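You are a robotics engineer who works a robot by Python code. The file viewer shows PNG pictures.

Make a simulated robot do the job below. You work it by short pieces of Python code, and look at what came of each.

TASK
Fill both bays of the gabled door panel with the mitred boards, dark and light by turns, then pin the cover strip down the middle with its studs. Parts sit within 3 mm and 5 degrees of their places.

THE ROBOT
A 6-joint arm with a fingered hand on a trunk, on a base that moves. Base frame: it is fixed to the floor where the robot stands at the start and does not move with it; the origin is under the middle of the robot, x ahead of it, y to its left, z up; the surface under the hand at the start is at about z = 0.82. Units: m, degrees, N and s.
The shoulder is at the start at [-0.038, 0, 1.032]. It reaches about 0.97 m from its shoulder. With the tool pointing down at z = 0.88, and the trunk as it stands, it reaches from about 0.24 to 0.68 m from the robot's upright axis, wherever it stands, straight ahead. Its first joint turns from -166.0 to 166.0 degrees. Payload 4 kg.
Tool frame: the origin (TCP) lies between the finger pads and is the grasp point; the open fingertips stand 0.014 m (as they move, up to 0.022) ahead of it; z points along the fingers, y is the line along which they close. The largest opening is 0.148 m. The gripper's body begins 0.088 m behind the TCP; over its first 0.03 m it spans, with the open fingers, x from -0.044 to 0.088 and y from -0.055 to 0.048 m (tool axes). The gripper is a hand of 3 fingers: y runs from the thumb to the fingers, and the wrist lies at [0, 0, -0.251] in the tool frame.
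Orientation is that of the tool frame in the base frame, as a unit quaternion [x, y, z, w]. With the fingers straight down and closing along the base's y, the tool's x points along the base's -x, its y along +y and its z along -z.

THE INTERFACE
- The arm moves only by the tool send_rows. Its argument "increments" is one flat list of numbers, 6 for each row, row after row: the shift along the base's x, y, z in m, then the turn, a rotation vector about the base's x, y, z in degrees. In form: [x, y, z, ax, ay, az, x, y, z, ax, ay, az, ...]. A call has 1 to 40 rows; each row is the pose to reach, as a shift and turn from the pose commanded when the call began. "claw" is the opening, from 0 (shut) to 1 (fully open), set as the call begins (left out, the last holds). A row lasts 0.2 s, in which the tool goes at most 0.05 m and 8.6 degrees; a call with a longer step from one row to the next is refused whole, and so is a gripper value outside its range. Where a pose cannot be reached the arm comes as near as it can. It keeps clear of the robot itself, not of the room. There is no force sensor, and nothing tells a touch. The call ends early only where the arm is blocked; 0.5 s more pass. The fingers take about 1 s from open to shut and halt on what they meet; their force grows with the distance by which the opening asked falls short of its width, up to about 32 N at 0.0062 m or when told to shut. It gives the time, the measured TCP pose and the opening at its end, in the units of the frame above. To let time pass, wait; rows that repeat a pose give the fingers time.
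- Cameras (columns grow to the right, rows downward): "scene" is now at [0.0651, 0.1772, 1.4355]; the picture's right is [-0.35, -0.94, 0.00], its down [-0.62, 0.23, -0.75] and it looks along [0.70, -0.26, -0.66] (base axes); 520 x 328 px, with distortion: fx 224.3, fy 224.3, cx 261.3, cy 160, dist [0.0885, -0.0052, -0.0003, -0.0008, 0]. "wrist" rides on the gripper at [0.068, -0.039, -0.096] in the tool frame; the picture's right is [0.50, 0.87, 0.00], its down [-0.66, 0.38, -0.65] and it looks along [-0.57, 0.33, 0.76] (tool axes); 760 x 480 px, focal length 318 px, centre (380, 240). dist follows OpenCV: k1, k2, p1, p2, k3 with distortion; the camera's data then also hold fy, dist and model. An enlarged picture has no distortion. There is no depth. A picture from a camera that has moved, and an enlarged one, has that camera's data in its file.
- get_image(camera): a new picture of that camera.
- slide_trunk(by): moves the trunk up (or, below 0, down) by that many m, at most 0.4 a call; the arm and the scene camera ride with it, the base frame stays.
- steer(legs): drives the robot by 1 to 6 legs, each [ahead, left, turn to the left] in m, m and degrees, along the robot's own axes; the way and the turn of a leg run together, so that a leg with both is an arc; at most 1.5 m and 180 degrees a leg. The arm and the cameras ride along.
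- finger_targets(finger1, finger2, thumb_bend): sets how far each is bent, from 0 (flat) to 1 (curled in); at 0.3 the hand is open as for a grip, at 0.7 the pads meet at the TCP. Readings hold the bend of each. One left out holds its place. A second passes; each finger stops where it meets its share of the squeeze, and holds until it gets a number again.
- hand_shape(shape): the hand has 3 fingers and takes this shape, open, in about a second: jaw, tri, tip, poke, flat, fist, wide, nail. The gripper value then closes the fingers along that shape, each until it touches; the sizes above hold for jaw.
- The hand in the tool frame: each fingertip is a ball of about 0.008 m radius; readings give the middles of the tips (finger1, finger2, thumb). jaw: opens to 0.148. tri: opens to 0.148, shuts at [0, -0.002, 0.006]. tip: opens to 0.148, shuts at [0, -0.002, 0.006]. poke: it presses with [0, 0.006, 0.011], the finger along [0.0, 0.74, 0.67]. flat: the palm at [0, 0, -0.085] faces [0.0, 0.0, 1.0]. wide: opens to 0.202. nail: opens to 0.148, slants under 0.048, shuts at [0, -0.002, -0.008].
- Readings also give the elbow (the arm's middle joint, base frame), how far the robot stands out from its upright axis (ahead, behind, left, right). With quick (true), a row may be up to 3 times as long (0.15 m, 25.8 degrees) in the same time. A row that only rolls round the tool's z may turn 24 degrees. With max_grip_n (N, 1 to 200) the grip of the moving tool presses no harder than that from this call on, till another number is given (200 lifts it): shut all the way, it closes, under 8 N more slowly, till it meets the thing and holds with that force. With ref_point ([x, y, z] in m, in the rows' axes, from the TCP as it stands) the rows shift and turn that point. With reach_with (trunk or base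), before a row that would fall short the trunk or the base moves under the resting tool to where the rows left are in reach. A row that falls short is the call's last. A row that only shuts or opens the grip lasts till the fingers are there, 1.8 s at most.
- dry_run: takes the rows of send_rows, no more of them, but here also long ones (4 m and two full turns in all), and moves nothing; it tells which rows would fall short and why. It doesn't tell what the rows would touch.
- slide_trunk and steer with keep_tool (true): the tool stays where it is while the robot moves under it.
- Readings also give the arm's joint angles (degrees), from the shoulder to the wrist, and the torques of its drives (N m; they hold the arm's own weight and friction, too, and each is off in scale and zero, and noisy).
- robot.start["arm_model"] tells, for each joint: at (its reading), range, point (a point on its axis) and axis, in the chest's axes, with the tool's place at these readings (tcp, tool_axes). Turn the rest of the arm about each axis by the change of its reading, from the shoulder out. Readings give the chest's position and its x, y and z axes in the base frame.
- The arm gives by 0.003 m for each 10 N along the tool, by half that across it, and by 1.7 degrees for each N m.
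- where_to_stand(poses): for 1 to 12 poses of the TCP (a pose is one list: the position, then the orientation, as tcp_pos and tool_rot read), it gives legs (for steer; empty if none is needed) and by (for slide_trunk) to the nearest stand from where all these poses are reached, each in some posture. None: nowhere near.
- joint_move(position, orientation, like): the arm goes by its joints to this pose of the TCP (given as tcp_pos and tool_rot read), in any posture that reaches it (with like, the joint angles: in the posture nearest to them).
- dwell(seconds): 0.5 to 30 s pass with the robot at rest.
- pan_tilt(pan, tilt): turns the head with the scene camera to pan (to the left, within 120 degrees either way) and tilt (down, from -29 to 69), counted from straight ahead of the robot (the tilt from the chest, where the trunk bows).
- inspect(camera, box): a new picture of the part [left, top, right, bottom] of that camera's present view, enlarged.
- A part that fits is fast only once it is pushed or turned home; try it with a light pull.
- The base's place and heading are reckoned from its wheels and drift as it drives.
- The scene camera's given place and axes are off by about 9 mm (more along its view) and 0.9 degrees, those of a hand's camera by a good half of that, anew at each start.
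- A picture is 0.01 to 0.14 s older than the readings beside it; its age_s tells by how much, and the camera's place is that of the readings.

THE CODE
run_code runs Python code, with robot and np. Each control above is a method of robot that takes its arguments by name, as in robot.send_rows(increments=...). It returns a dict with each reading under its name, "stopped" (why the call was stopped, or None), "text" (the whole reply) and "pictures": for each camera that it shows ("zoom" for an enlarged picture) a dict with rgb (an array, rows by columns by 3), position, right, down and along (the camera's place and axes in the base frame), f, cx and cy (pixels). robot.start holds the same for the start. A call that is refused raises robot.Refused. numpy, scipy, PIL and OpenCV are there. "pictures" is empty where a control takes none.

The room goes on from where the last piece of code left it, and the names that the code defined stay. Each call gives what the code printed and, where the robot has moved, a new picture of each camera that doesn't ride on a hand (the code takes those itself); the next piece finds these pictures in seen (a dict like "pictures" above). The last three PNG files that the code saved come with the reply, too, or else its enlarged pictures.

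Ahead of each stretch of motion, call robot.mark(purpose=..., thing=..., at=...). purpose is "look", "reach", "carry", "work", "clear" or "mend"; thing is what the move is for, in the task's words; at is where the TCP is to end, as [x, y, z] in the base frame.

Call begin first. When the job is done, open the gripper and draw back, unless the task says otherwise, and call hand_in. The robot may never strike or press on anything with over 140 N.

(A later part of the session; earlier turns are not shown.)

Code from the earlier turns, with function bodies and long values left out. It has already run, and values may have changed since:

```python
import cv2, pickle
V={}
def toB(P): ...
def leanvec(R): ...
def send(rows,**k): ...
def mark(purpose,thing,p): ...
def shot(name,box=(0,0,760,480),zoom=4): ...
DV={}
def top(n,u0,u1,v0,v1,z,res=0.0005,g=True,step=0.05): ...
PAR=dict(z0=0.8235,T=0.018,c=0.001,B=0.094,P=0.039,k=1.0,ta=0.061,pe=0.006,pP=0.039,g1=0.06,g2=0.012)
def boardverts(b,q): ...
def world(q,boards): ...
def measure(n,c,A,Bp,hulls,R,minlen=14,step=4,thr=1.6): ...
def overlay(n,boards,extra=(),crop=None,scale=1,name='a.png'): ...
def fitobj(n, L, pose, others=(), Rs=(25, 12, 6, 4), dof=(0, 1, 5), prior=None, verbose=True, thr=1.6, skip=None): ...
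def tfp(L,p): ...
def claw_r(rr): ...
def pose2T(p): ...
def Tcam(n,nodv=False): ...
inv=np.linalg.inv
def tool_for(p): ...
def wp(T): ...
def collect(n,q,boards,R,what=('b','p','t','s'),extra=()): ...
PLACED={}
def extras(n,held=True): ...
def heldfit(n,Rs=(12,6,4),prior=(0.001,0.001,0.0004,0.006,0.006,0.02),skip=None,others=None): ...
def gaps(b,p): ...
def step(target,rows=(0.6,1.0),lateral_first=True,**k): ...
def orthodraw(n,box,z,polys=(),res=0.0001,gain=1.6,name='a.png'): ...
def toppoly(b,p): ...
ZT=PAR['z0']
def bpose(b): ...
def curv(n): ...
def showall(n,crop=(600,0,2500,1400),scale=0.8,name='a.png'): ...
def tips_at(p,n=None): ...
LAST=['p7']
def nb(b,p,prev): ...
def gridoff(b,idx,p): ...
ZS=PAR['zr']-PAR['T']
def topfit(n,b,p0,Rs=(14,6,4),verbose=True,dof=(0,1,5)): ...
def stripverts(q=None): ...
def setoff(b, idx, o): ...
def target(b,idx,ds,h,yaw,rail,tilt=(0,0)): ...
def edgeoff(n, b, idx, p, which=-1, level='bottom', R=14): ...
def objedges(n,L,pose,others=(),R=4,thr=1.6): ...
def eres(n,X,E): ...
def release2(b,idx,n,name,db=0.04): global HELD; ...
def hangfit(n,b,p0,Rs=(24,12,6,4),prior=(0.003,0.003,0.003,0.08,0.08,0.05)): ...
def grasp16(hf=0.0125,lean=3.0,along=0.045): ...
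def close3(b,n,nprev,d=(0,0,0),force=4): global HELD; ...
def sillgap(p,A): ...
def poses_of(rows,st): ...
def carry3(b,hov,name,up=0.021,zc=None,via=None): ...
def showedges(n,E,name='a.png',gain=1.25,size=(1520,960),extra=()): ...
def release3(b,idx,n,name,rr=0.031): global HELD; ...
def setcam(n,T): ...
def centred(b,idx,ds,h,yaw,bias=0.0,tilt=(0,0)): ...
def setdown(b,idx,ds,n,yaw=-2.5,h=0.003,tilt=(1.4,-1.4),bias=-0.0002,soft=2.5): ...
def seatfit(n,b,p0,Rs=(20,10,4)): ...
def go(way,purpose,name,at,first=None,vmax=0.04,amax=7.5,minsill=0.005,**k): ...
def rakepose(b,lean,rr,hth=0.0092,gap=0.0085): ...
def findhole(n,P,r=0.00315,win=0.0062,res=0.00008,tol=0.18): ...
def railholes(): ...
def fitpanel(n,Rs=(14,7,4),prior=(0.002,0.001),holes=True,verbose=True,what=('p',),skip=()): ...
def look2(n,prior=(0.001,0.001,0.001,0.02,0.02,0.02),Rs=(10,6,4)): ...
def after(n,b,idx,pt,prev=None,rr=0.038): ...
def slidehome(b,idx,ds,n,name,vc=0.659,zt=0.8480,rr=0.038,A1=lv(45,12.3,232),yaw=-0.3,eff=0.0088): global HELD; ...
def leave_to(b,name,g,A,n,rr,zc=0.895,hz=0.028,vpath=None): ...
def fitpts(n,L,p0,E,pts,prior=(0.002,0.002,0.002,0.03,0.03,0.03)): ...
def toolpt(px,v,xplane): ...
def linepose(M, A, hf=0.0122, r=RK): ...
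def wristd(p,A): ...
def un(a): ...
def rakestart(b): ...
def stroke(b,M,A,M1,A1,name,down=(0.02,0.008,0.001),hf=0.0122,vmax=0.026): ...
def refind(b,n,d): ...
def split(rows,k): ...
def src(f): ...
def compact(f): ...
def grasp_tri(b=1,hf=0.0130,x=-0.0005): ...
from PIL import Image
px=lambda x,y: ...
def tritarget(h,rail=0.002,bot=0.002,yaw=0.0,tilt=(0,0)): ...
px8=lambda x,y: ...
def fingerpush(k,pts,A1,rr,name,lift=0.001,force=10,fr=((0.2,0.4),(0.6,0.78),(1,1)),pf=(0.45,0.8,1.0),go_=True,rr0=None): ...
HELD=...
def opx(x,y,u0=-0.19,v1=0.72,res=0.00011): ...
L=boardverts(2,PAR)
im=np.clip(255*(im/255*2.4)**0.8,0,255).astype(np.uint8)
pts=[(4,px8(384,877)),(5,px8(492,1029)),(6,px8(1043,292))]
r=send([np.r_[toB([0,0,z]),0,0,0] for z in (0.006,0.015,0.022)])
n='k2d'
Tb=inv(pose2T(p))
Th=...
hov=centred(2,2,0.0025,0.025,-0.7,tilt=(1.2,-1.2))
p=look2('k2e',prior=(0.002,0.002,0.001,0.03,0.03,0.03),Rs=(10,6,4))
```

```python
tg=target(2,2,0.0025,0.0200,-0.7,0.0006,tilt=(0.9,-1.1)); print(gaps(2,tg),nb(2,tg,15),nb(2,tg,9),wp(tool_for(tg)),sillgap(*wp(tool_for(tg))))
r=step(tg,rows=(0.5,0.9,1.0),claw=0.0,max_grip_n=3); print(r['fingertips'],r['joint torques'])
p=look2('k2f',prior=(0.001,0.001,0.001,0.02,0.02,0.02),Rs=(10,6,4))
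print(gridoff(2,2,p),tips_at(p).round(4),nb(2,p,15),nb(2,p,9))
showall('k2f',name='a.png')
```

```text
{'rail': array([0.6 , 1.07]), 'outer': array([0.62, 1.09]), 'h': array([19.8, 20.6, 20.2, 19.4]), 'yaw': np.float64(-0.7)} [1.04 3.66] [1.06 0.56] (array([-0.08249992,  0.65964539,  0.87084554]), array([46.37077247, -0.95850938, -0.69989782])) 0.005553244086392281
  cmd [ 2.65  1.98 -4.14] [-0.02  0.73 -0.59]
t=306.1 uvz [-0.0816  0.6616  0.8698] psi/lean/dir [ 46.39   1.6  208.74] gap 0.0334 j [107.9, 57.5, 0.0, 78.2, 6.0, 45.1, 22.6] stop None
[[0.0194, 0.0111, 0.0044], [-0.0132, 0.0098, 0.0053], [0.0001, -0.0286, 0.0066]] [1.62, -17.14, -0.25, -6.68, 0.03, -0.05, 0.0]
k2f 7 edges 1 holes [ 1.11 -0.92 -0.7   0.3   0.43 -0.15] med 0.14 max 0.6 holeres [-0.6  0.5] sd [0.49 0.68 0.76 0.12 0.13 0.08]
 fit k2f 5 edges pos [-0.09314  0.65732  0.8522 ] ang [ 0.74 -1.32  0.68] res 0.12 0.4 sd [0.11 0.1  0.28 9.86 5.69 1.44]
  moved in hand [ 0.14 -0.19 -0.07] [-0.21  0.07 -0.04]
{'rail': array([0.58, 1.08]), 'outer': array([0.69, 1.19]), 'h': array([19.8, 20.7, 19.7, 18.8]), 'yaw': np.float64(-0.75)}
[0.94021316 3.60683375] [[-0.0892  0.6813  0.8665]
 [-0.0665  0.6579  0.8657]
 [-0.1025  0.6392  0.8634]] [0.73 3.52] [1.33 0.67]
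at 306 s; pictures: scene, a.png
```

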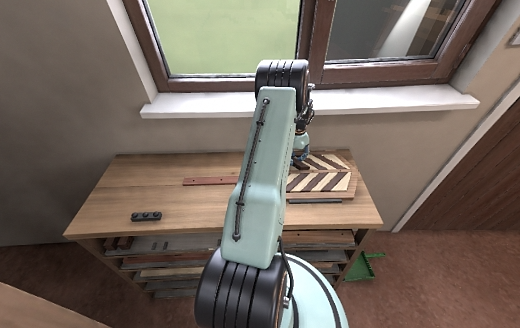

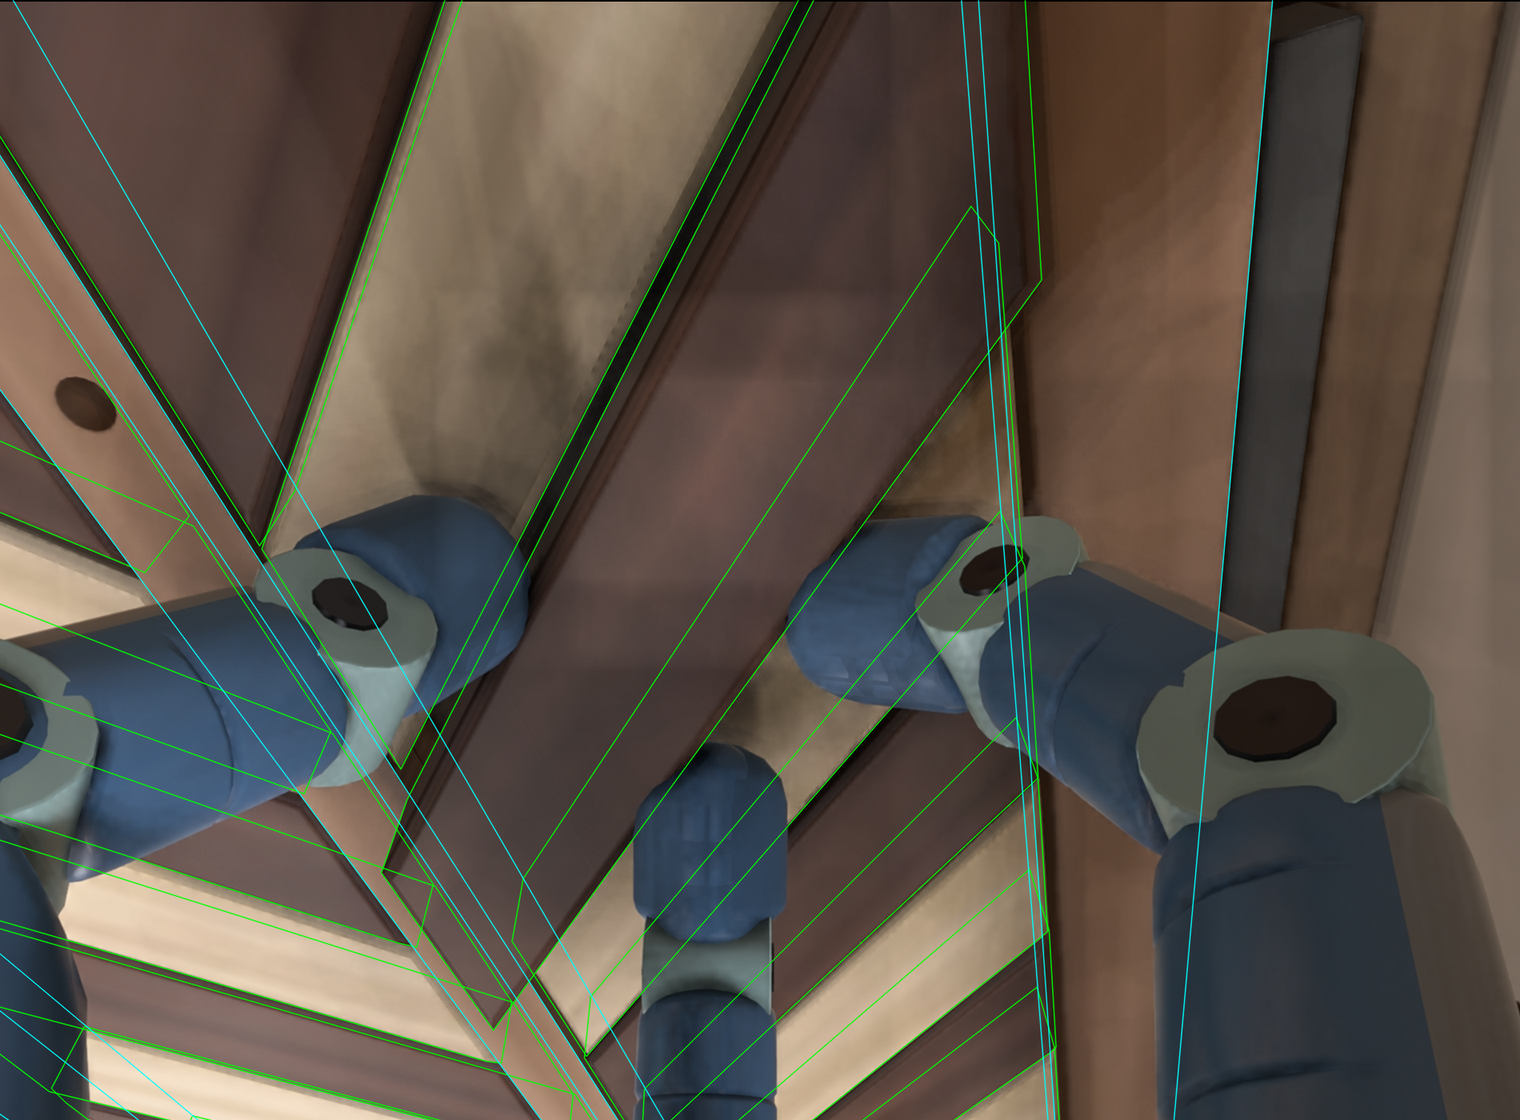

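```python
r=send([np.r_[toB([0,0,z]),0,0,0] for z in (-0.0025,-0.0045,-0.0051)],claw=0.0,max_grip_n=2); print(r['fingertips'],r['joint torques'])
p=look2('k2g',prior=(0.001,0.001,0.001,0.02,0.02,0.02),Rs=(8,4))
print(gridoff(2,2,p),tips_at(p).round(4),nb(2,p,15),nb(2,p,9))
showall('k2g',name='a.png')
```

```text
t=307.1 uvz [-0.0816  0.6603  0.8666] psi/lean/dir [ 46.51   1.06 217.31] gap 0.034 j [108.0, 58.0, 0.0, 77.9, 6.7, 45.0, 21.9] stop None
[[0.0202, 0.0111, 0.0048], [-0.0136, 0.0096, 0.0056], [-0.0002, -0.0294, 0.0057]] [1.79, -16.93, -0.24, -6.62, 0.04, -0.02, 0.03]
k2g 7 edges 1 holes [-0.12 -0.48 -0.79 -0.19  0.37 -1.14] med 0.27 max 0.8 holeres [-0.8  0.5] sd [0.46 0.68 0.76 0.12 0.12 0.08]
 fit k2g 5 edges pos [-0.09317  0.6572   0.84753] ang [ 0.33 -1.6   0.12] res 0.12 0.4 sd [ 0.11  0.1   0.29 10.28  5.93  1.53]
  moved in hand [ 0.24 -0.33 -0.07] [-0.43 -0.77 -0.53]
{'rail': array([0.18, 0.31]), 'outer': array([0.54, 0.67]), 'h': array([15.6, 16.7, 14.6, 13.5]), 'yaw': np.float64(-0.2)}
[1.91672982 2.69509261] [[-0.0899  0.682   0.8614]
 [-0.0665  0.6576  0.8606]
 [-0.1031  0.6386  0.8598]] [1.71 2.6 ] [0.75 1.97]
at 307 s; pictures: scene, a.png
```

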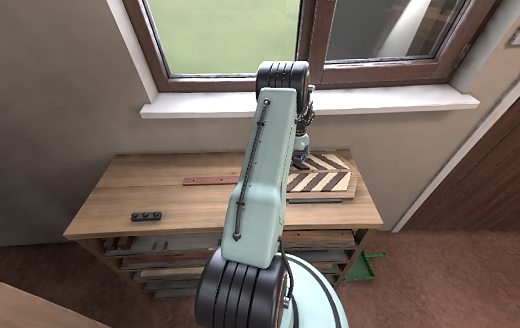

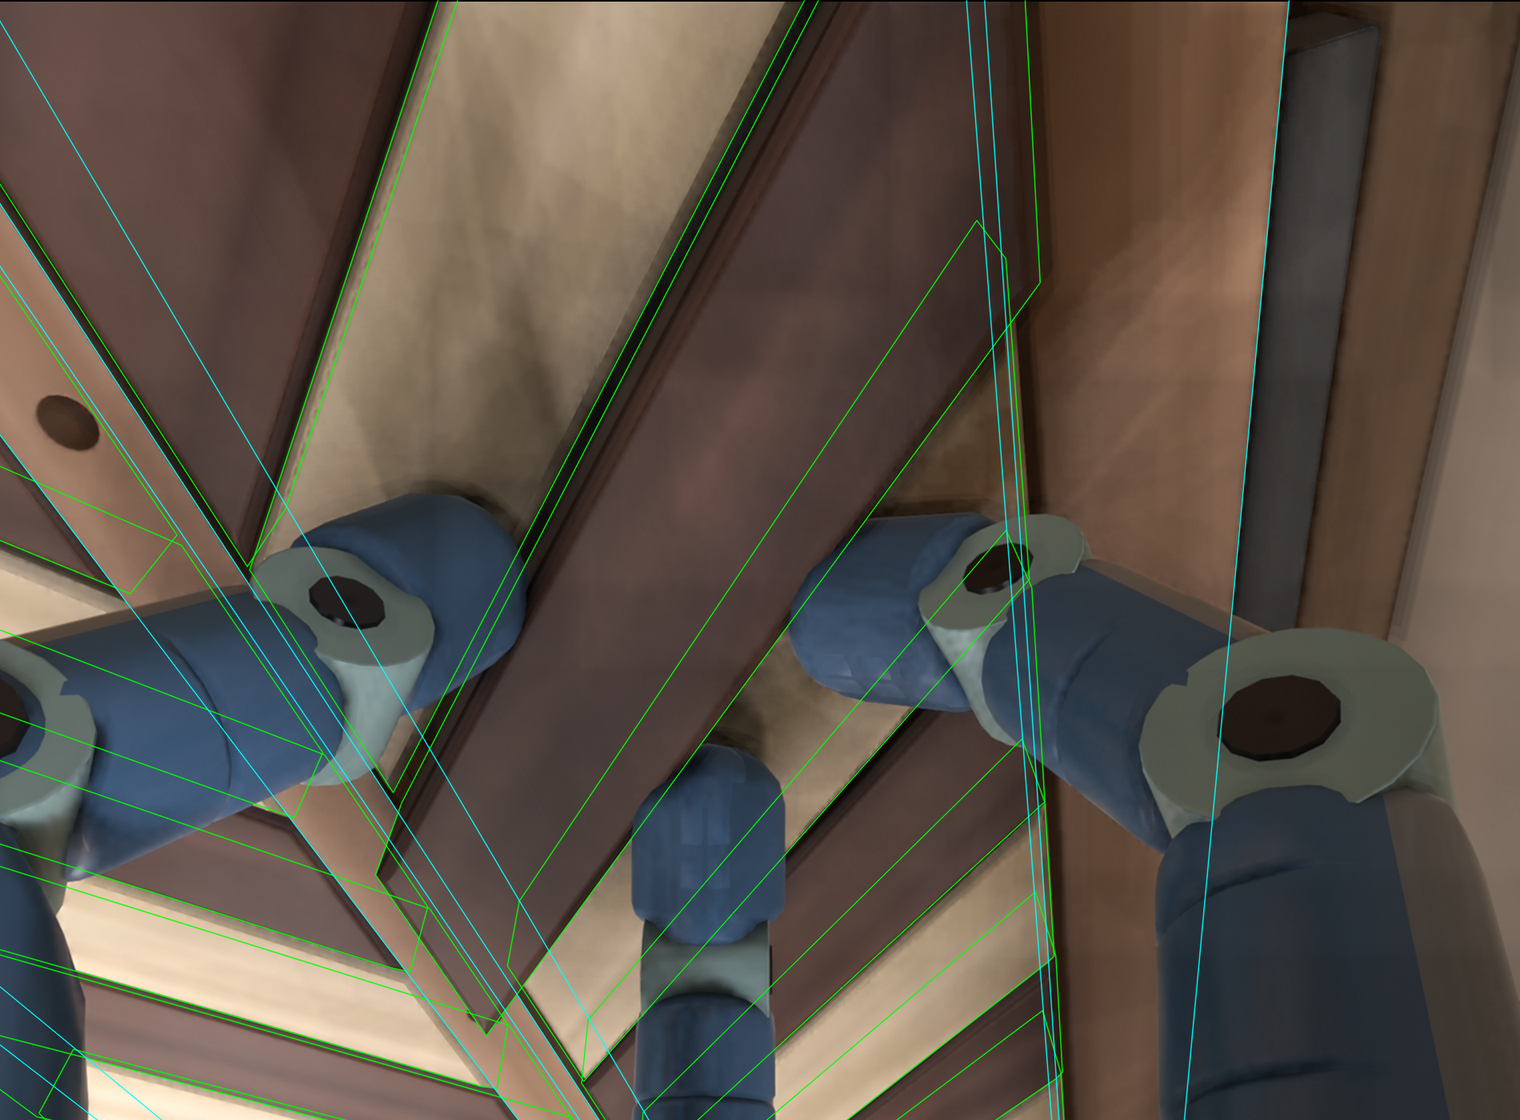

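```python
tg=target(2,2,0.0023,0.0138,-0.6,0.0000,tilt=(0.5,-1.3)); print(gaps(2,tg),nb(2,tg,15),nb(2,tg,9),tips_at(tg).round(4),sillgap(*wp(tool_for(tg))))
r=step(tg,rows=(0.7,1.0)); print(r['fingertips'],r['joint torques'])
p=look2('k2h',prior=(0.001,0.001,0.001,0.02,0.02,0.02),Rs=(8,4))
print(gridoff(2,2,p),tips_at(p).round(4),nb(2,p,15),nb(2,p,9))
showall('k2h',name='a.png')
```

```text
{'rail': array([-0. ,  0.4]), 'outer': array([1.11, 1.52]), 'h': array([14. , 14.9, 13.6, 12.7]), 'yaw': np.float64(-0.6)} [1.02 3.29] [1.15 1.  ] [[-0.0895  0.6816  0.8602]
 [-0.0659  0.6574  0.8592]
 [-0.1023  0.6381  0.8585]] 0.006474195074813324
  cmd [ 0.6  -0.36 -1.32] [0.16 0.3  0.41]
t=307.7 uvz [-0.0818  0.6599  0.8644] psi/lean/dir [ 46.85   1.39 239.47] gap 0.0332 j [108.1, 57.9, 0.0, 78.6, 7.0, 44.0, 21.1] stop None
[[0.0202, 0.0111, 0.0048], [-0.0136, 0.0096, 0.0056], [0.0004, -0.0288, 0.0058]] [1.76, -16.81, -0.27, -6.89, 0.09, 0.04, 0.03]
k2h 6 edges 1 holes [ 0.15 -0.82 -0.3  -0.06  0.91 -0.42] med 0.27 max 0.8 holeres [-0.8  0.6] sd [0.46 0.67 0.76 0.12 0.12 0.08]
 fit k2h 5 edges pos [-0.09335  0.6567   0.84563] ang [ 0.79 -0.75  0.85] res 0.2 0.6 sd [ 0.12  0.1   0.29 10.09  5.82  1.47]
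  moved in hand [-0.15  0.22  0.02] [0.   0.86 0.18]
{'rail': array([0.05, 0.67]), 'outer': array([1.39, 2.01]), 'h': array([12.9, 13.4, 13.5, 12.9]), 'yaw': np.float64(-0.92)}
[-0.27540331  2.99477857] [[-0.0902  0.6812  0.8597]
 [-0.0665  0.6571  0.8587]
 [-0.1029  0.6386  0.8576]] [-0.49  2.9 ] [2.42 1.15]
at 308 s; pictures: scene, a.png
```

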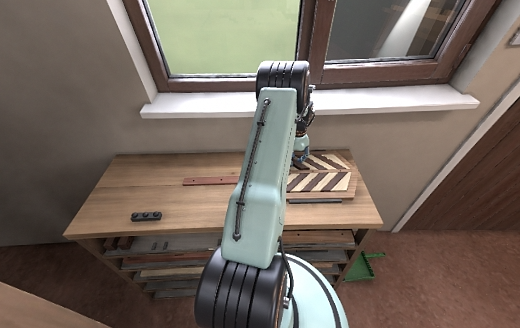

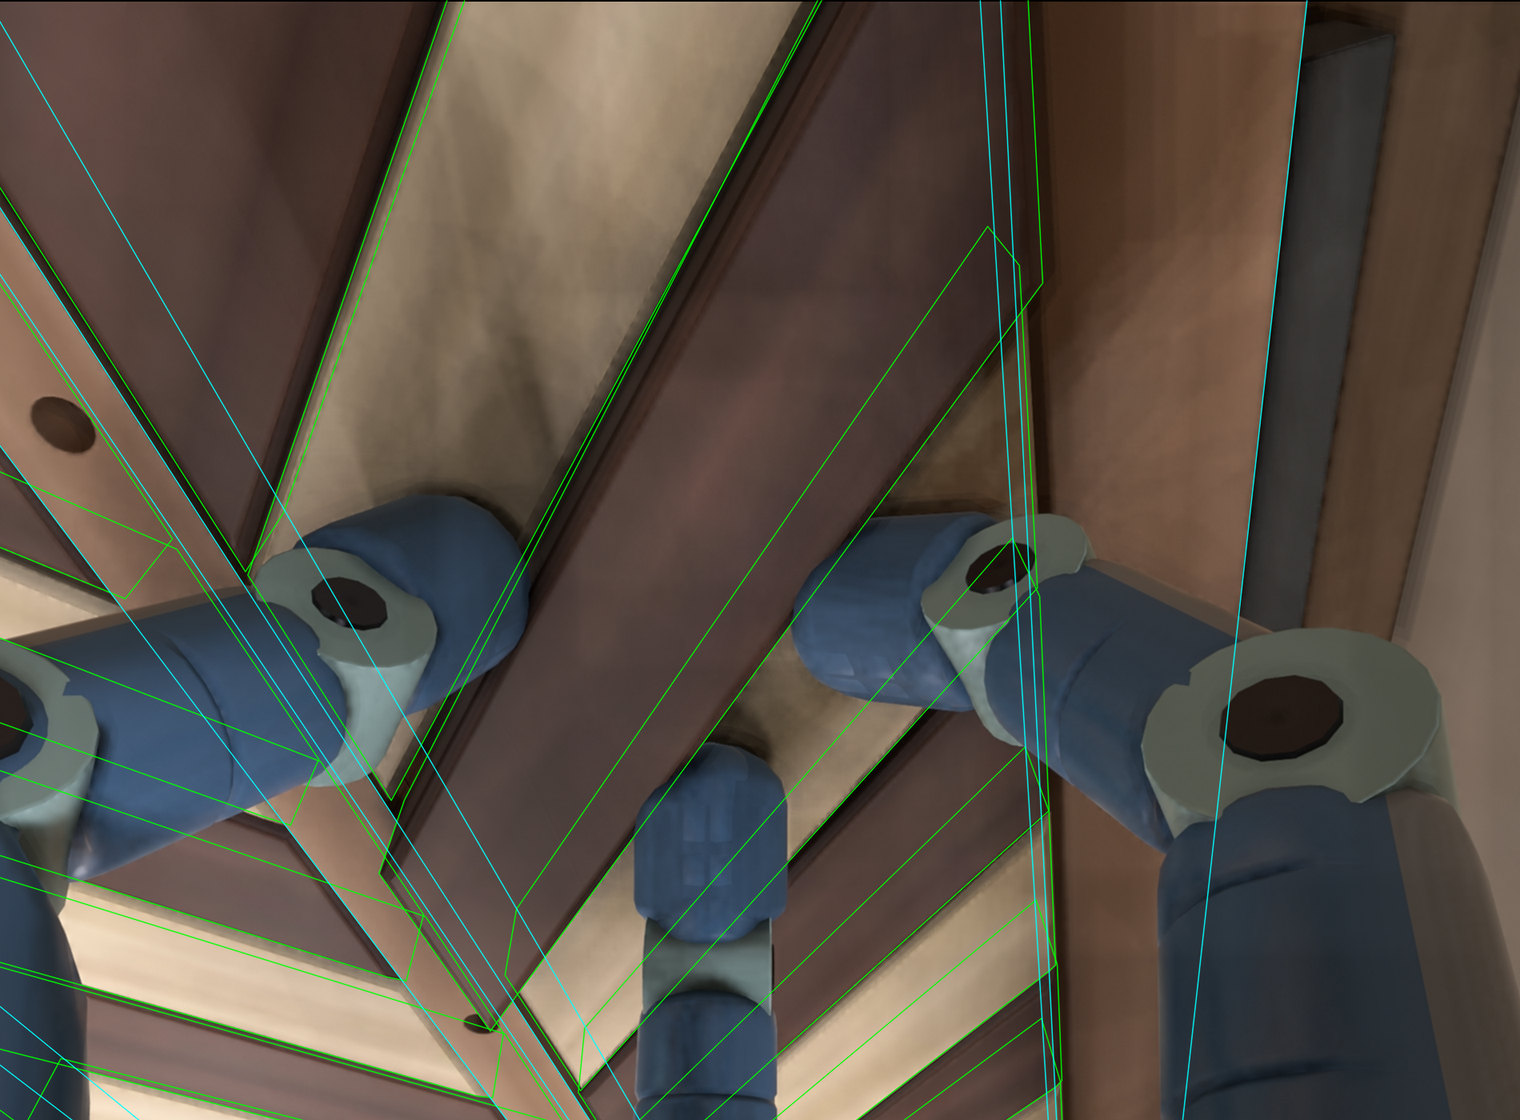

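```python
p0=p.copy(); p0[2]=ZS; p0[3:5]=0
mark('clear','dark mitred board',curv('k2h')[0]); r=send([[0]*6],claw=claw_r(0.032)); print(r['fingertips'])
HELD=None; PLACED[2]=p0; n='k2i'; shot(n); fitpanel(n,Rs=(16,6,4)); LAST[0]=n
polys=[(toppoly(k,q),(0,255,0)) for k,q in PLACED.items()]
orthodraw(n,(-0.18,0.0,0.59,0.72),PAR['zr'],polys,res=0.00011,gain=1.6,name='a.png')
showall(n,name='b.png')
```

```text
t=308.9 uvz [-0.0818  0.6602  0.8645] psi/lean/dir [ 46.97   1.51 238.81] gap 0.0463 j [108.1, 57.9, 0.0, 78.6, 7.0, 44.0, 21.1] stop None
[[0.027, 0.0161, 0.0067], [-0.0266, 0.0156, 0.0058], [-0.0004, -0.0327, 0.006]]
k2i 7 edges 2 holes [-1.06  0.08 -1.72 -0.4   0.5  -0.22] med 0.46 max 2.2 holeres [-0.4  0.   0.5  1.4] sd [0.49 0.62 0.69 0.11 0.12 0.09]
at 309 s; pictures: scene, a.png, b.png
```

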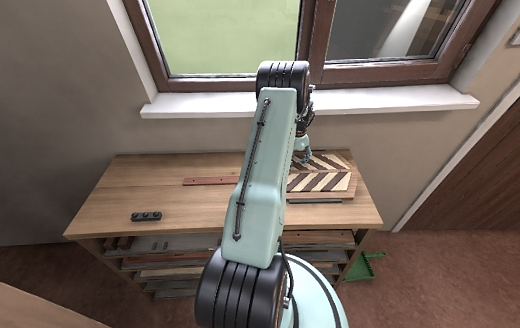

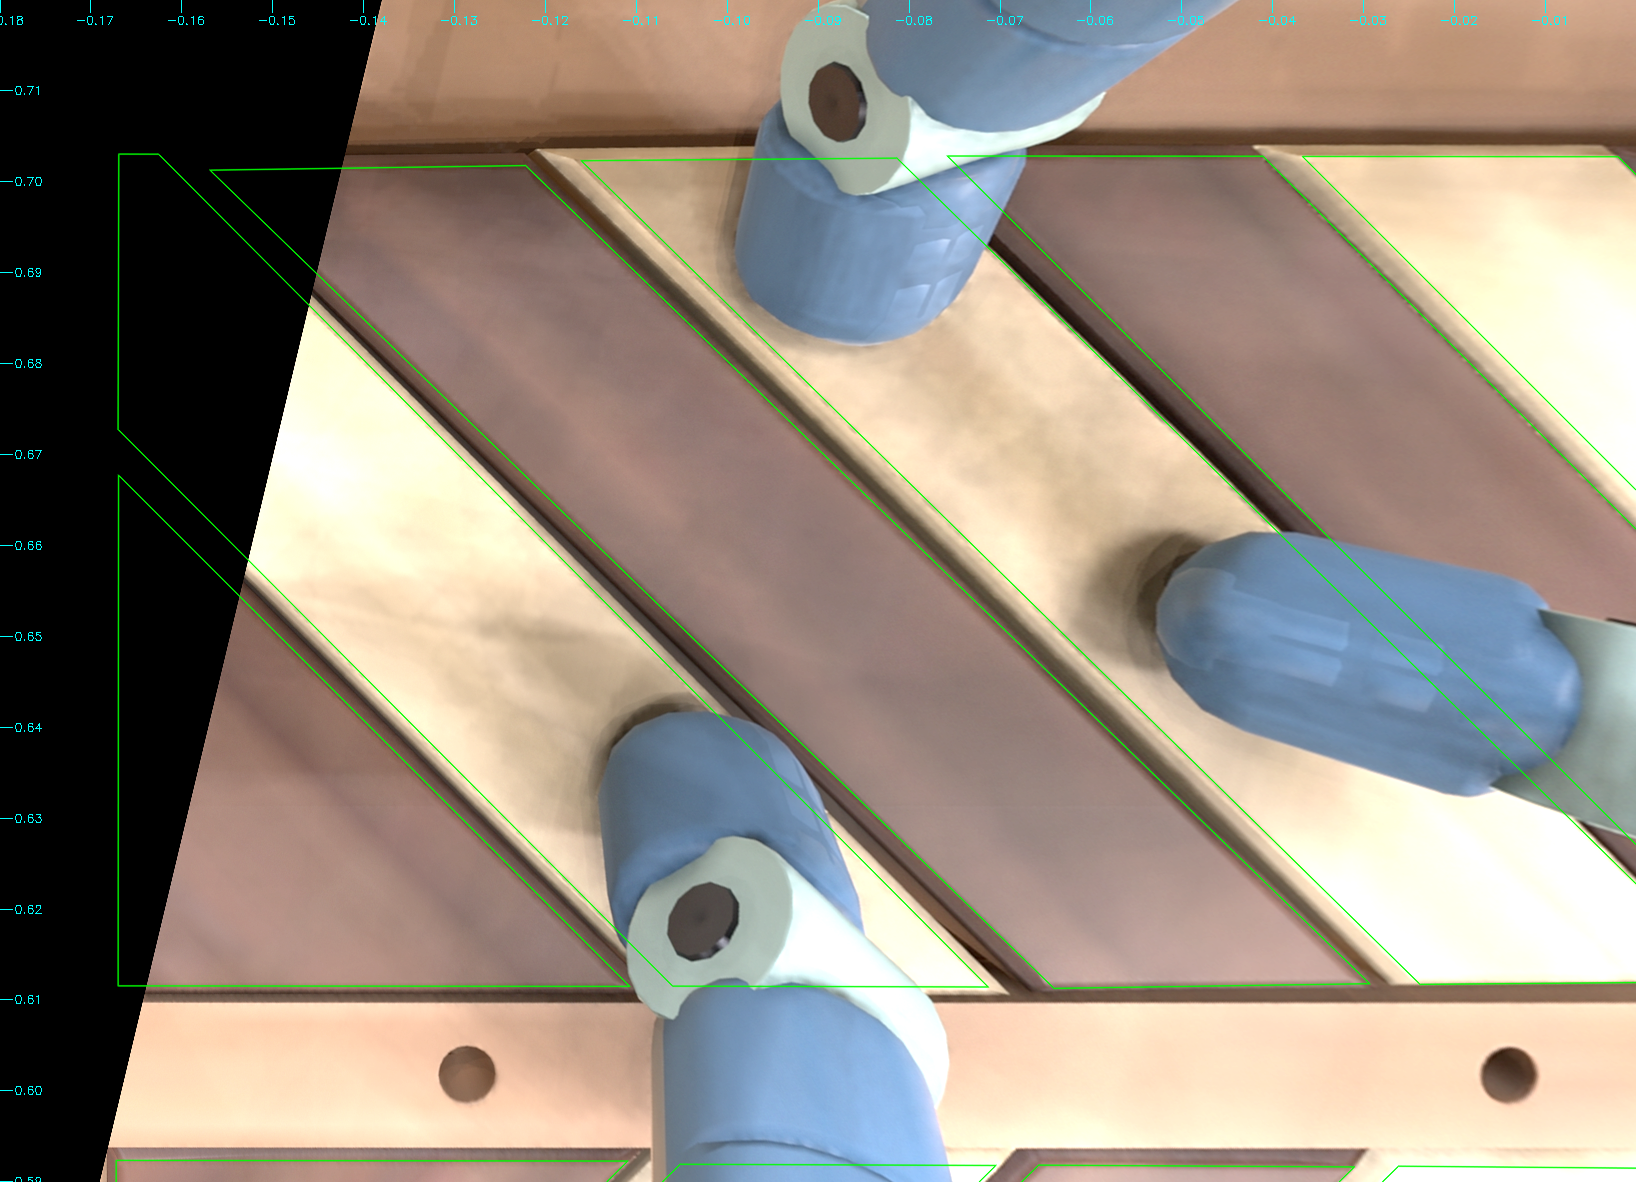

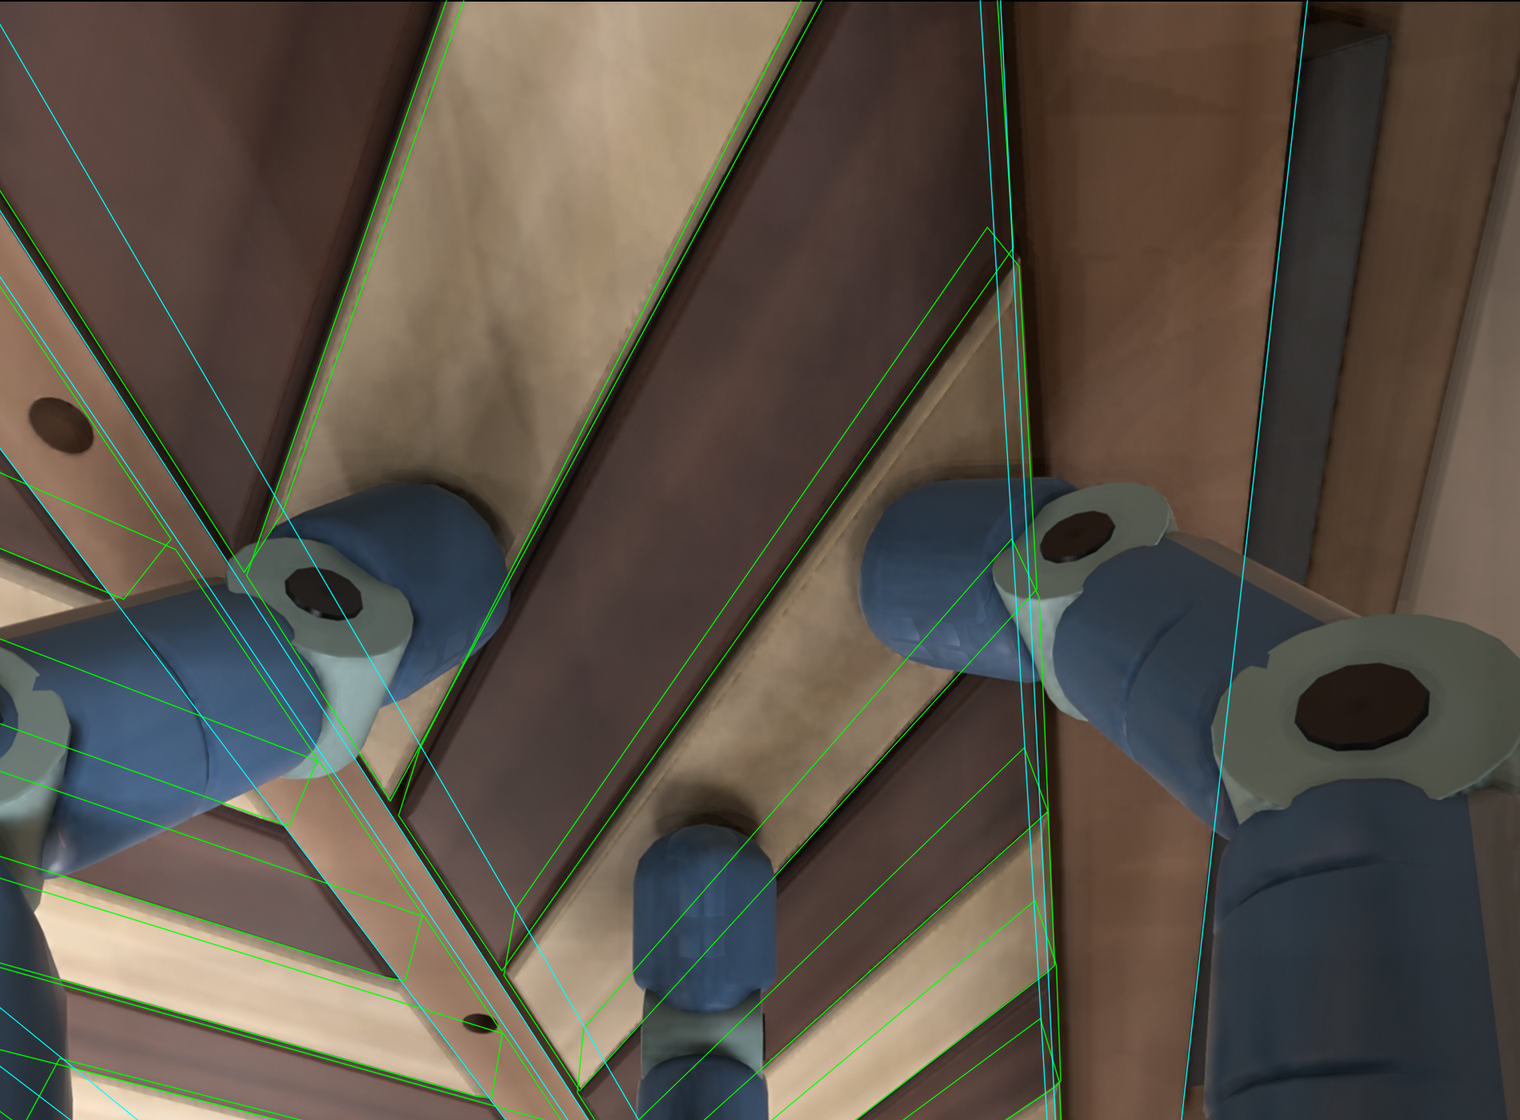

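```python
o=edgeoff('k2i',2,2,PLACED[2],which=-1,level='top',R=8)
o=edgeoff('k2i',9,3,PLACED[9],which=-1,level='top',R=8)
p=topfit('k2i',2,PLACED[2],Rs=(6,4)); print(gridoff(2,2,p),gaps(2,p))
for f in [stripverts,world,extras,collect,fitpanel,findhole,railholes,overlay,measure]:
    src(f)
```

```text
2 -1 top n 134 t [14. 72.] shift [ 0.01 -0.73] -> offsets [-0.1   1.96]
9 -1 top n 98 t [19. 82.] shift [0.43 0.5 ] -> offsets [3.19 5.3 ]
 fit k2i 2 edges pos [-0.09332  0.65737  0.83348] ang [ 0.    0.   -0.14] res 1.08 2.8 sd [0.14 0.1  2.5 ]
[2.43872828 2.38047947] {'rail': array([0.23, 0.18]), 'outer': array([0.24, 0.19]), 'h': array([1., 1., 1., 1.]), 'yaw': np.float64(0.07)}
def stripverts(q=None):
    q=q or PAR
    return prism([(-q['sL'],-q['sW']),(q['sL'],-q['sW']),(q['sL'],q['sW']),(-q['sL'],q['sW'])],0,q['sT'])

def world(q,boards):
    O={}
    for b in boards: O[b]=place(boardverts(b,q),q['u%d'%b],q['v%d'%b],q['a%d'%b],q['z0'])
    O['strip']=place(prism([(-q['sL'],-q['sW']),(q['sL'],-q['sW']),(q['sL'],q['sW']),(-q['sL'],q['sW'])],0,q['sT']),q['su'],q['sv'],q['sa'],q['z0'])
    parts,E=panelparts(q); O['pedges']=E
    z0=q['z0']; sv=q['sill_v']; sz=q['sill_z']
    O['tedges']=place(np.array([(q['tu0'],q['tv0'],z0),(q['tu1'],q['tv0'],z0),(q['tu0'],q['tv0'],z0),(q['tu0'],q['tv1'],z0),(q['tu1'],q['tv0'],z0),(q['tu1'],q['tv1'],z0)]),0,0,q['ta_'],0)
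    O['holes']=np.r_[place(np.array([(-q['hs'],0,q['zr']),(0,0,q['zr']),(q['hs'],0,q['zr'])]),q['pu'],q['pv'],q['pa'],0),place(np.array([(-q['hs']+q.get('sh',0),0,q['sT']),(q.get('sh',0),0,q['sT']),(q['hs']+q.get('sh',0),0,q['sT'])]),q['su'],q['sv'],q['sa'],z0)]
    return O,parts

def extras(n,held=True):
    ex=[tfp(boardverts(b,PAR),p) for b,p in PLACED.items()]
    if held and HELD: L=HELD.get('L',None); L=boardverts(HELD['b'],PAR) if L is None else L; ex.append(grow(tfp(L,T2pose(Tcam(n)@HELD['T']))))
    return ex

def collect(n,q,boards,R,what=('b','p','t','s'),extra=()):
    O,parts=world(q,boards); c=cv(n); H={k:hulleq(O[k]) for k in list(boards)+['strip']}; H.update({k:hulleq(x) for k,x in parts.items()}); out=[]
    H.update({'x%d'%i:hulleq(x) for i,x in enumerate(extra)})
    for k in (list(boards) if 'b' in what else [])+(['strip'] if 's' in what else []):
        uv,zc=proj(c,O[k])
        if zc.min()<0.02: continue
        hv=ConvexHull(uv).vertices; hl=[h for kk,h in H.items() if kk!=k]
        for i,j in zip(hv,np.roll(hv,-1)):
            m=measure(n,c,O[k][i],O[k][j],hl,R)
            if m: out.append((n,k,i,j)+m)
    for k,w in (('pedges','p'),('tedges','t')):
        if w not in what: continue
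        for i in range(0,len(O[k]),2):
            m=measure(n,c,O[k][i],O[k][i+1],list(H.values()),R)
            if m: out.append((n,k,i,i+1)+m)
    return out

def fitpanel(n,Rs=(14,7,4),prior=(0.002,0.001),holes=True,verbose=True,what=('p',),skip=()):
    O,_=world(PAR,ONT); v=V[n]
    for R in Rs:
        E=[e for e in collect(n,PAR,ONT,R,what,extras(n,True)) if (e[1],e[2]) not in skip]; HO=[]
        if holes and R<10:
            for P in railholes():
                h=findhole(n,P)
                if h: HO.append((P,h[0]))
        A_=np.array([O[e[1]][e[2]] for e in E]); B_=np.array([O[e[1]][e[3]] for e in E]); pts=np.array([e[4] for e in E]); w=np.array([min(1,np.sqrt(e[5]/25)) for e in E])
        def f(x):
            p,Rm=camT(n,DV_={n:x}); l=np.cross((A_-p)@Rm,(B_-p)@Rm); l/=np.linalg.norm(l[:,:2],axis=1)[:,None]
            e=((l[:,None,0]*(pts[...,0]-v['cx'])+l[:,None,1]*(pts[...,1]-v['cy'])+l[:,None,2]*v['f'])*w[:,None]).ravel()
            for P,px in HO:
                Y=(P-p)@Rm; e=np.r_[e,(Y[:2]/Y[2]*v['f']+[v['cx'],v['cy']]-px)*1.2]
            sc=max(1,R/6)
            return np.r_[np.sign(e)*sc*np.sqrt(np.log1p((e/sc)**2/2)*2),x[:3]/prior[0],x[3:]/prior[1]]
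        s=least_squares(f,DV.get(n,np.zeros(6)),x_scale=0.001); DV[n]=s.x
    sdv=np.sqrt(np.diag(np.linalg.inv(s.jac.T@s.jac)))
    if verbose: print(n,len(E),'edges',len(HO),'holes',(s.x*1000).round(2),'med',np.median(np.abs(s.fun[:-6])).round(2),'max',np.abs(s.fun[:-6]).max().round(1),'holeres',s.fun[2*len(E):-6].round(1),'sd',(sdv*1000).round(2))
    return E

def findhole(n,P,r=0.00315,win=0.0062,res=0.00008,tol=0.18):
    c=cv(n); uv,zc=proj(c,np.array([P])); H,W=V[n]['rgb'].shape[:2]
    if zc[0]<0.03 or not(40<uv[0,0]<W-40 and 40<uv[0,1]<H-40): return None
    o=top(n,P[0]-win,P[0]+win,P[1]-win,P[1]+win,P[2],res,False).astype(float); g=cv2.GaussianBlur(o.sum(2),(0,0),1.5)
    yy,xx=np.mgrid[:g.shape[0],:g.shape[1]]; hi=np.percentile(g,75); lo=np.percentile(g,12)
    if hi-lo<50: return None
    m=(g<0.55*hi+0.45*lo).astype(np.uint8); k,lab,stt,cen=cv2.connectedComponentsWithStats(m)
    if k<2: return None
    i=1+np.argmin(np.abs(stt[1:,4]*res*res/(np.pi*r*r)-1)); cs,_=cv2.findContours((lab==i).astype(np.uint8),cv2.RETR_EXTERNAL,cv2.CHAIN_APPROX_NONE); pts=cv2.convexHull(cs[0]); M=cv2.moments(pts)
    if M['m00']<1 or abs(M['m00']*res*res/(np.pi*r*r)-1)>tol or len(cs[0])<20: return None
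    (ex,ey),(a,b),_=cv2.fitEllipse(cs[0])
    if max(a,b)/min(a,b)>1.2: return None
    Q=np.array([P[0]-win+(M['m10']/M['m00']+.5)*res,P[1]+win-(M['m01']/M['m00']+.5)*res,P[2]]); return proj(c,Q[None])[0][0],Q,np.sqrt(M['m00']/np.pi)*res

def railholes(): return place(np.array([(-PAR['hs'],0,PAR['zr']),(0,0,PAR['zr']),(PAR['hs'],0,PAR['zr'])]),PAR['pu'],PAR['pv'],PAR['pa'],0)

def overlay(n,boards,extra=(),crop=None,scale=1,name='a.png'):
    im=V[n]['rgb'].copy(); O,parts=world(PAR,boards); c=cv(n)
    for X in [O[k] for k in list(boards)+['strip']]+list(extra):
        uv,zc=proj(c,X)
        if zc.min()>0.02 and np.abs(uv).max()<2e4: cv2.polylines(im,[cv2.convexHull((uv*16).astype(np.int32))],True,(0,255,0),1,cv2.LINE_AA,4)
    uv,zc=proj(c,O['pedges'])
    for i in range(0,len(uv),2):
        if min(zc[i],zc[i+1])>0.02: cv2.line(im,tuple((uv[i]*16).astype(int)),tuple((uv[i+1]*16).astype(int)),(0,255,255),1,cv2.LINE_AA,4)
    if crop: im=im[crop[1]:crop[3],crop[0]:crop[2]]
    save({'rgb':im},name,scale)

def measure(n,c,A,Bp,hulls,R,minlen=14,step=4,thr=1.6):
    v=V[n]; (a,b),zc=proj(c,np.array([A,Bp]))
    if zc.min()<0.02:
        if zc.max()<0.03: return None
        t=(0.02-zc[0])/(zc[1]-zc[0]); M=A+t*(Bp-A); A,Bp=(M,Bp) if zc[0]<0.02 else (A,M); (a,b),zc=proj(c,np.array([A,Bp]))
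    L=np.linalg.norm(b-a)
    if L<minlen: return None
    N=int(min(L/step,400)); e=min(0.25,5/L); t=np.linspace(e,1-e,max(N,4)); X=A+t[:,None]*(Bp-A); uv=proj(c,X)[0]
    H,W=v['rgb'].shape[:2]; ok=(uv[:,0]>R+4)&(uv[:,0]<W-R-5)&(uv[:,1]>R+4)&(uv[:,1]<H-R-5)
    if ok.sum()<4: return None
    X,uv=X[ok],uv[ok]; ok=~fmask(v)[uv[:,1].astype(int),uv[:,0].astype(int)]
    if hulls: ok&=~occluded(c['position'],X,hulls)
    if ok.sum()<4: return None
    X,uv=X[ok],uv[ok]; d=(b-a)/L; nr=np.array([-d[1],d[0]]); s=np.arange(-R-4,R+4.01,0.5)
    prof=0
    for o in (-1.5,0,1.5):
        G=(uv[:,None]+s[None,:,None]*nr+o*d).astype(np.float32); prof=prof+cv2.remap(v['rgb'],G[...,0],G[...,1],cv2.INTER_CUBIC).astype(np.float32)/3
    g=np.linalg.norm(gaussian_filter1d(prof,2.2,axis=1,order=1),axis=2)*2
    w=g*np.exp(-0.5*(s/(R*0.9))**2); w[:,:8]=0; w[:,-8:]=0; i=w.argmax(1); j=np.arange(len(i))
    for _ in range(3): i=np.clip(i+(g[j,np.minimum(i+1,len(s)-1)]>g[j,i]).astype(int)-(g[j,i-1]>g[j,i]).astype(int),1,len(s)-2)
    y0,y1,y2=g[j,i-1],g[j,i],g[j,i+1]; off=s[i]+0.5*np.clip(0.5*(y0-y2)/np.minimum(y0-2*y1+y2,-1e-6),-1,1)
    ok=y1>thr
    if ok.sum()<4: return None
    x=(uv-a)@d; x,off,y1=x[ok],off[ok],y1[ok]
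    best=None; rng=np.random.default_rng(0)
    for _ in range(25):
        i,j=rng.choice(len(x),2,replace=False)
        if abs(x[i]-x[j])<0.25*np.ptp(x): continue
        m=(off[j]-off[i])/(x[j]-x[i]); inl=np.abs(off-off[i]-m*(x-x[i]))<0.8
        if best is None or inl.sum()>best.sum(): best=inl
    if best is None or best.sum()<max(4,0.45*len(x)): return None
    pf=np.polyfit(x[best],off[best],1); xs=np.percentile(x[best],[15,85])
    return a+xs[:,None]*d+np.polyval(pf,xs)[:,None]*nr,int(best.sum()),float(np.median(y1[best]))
at 309 s; pictures: none, as the robot has not moved
```

```python
setoff(2,2,(0.2,2.6))
def grasp_strip(hf=0.0080):
    a=PAR['sa']; y=np.array([-np.sin(a),np.cos(a)])
    return np.r_[np.array([PAR['su'],PAR['sv']])+y*0.0092,ZT+hf+0.006],np.array([90+np.degrees(a),0,0])
g,A=grasp_strip(); st=curv(LAST[0]); p0=st[0]; a0=leanvec(st[1]); hov=g+[0,0,0.026]; da=A-a0
way=[(p0+[-0.001,-0.002,0.012],a0),(np.array([p0[0]-0.035,p0[1]-0.015,0.888]),a0+da*0.12),(np.array([hov[0]+0.04,hov[1]+0.006,0.884]),a0+da*0.9),(hov,A)]
go(way,'reach','cover strip',g,claw=claw_r(0.0405),max_grip_n=5)
n='s1'; shot(n); LAST[0]=n; fitpanel(n,Rs=(20,8,5,4),what=('p','t'))
showall(n,crop=(300,0,2800,1750),scale=0.62,name='a.png')
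```

```text
2 [0.19 2.62] -0.68
sill [0.012 0.022 0.031 0.038 0.044 0.05  0.055 0.06  0.066 0.069 0.07 ]
11 rows: every row is in reach
t=311.7 uvz [-0.4025  0.5927  0.864 ] psi/lean/dir [89.41  0.58 82.6 ] gap 0.0642 j [76.0, 46.8, 0.0, 96.9, 9.6, 35.7, 7.8] stop None
s1 6 edges 2 holes [-0.04 -0.68 -2.15  0.33 -0.31  0.37] med 0.55 max 0.8 holeres [-0.6  0.8 -0.2  0.7] sd [1.1  1.21 1.06 0.51 0.34 0.8 ]
at 312 s; pictures: scene, a.png
```

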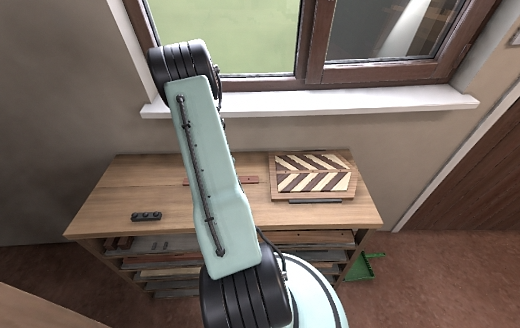

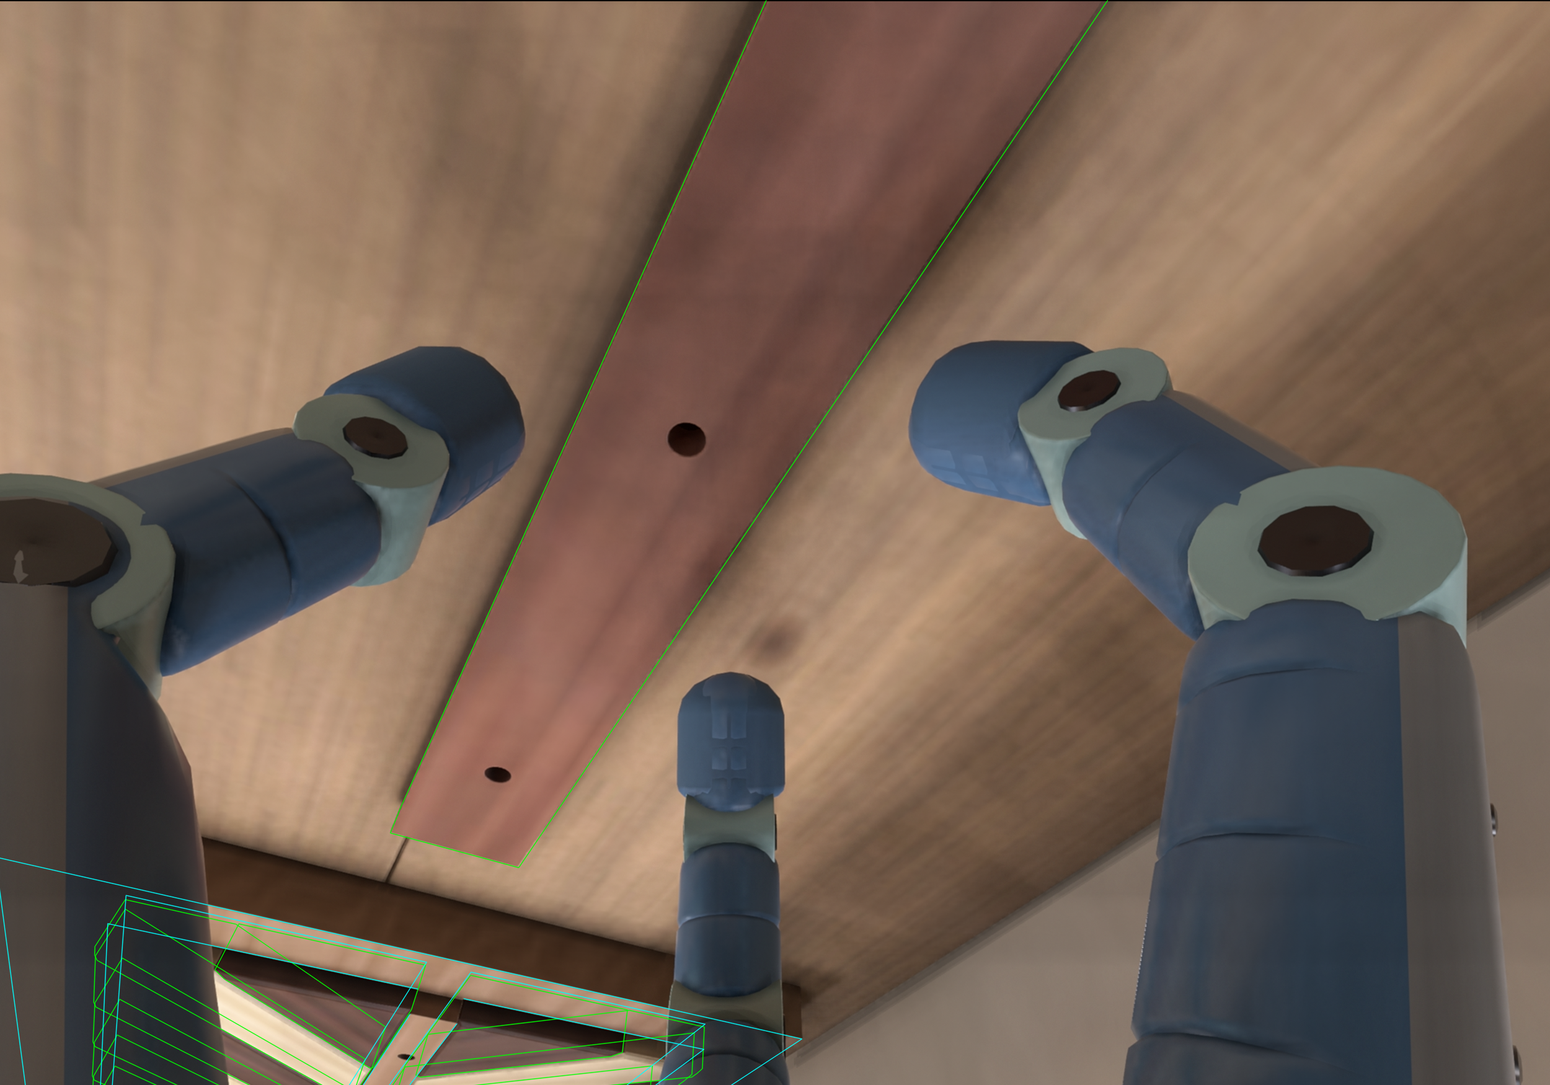

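```python
n='s1'; SL=stripverts()
def spose(): return np.array([PAR['su'],PAR['sv'],ZT,0,0,PAR['sa']])
p=fitobj(n,SL,spose(),Rs=(8,4,3)); print((p-spose())*1000)
p6=fitobj(n,SL,spose(),Rs=(6,4,3),dof=range(6),prior=(0.003,0.003,0.003,0.01,0.01,0.02))
def stripholes(p,sh=None):
    sh=PAR['sh'] if sh is None else sh
    return tfp(np.array([(k*PAR['hs']+sh,0,PAR['sT']) for k in (-1,0,1)]),p)
for pp in (p,p6):
  for P in stripholes(pp):
    h=findhole(n,P,r=0.0034,tol=0.3)
    if h: print(((h[1]-P)*1000).round(2),h[2]*2000)
print(curv(n)[0],leanvec(curv(n)[1]))
```

```text
fit s1 3 edges pos [-0.40256  0.58393  0.82358] ang [ 0.    0.   -0.13] res 0.39 0.9 sd [0.24 0.09 1.19]
[-0.42907327  0.18089887  0.          0.          0.         -1.27391246]
 fit s1 4 edges pos [-0.39974  0.584    0.82116] ang [ 0.03 -0.31 -0.15] res 0.34 1.0 sd [1.39 0.1  0.41 7.39 4.66 1.23]
[-0.16 -0.56  0.  ] 6.9525739599058936
[-0.09 -0.35  0.  ] 6.784102333503739
[-1.63 -0.17  0.  ] 7.088089576438333
[-0.27 -0.05  0.  ] 6.877746401692982
[-0.40381947  0.5906759   0.86450095] [89.49318598  0.15700472  0.46147781]
at 312 s; pictures: none, as the robot has not moved
```

```python
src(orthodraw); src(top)
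PAR.update(su=p[0],sv=p[1],sa=p[5])
def holeview(n,P,win=0.022,res=0.00005,gain=1.8):
    o=top(n,P[0]-win,P[0]+win,P[1]-win,P[1]+win,P[2],res,False).astype(float); o=np.clip(255*(o/255*gain)**0.8,0,255).astype(np.uint8).copy()
    c0=int(win/res); cv2.circle(o,(c0*16,c0*16),int(0.0034/res*16),(0,255,0),1,cv2.LINE_AA,4); return o
H=stripholes(p); ims=[holeview(n,H[1]),holeview(n,H[2])]
for o in ims:
    for s_ in (-1,1): y=int(0.022/0.00005+s_*PAR['sW']/0.00005); cv2.line(o,(0,y),(o.shape[1],y),(0,255,0),1)
Image.fromarray(np.hstack(ims)).save('a.png')
```

```text
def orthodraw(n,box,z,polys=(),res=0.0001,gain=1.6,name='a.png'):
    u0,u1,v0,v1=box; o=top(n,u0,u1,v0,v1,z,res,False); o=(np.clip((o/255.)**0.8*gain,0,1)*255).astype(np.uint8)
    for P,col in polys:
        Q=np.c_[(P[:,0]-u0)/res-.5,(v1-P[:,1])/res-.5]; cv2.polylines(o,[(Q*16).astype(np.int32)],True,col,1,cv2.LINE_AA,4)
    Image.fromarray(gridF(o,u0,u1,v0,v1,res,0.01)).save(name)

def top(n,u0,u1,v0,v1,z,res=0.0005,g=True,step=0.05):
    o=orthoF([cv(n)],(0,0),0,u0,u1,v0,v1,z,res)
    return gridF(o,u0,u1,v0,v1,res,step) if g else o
at 312 s; pictures: a.png
```

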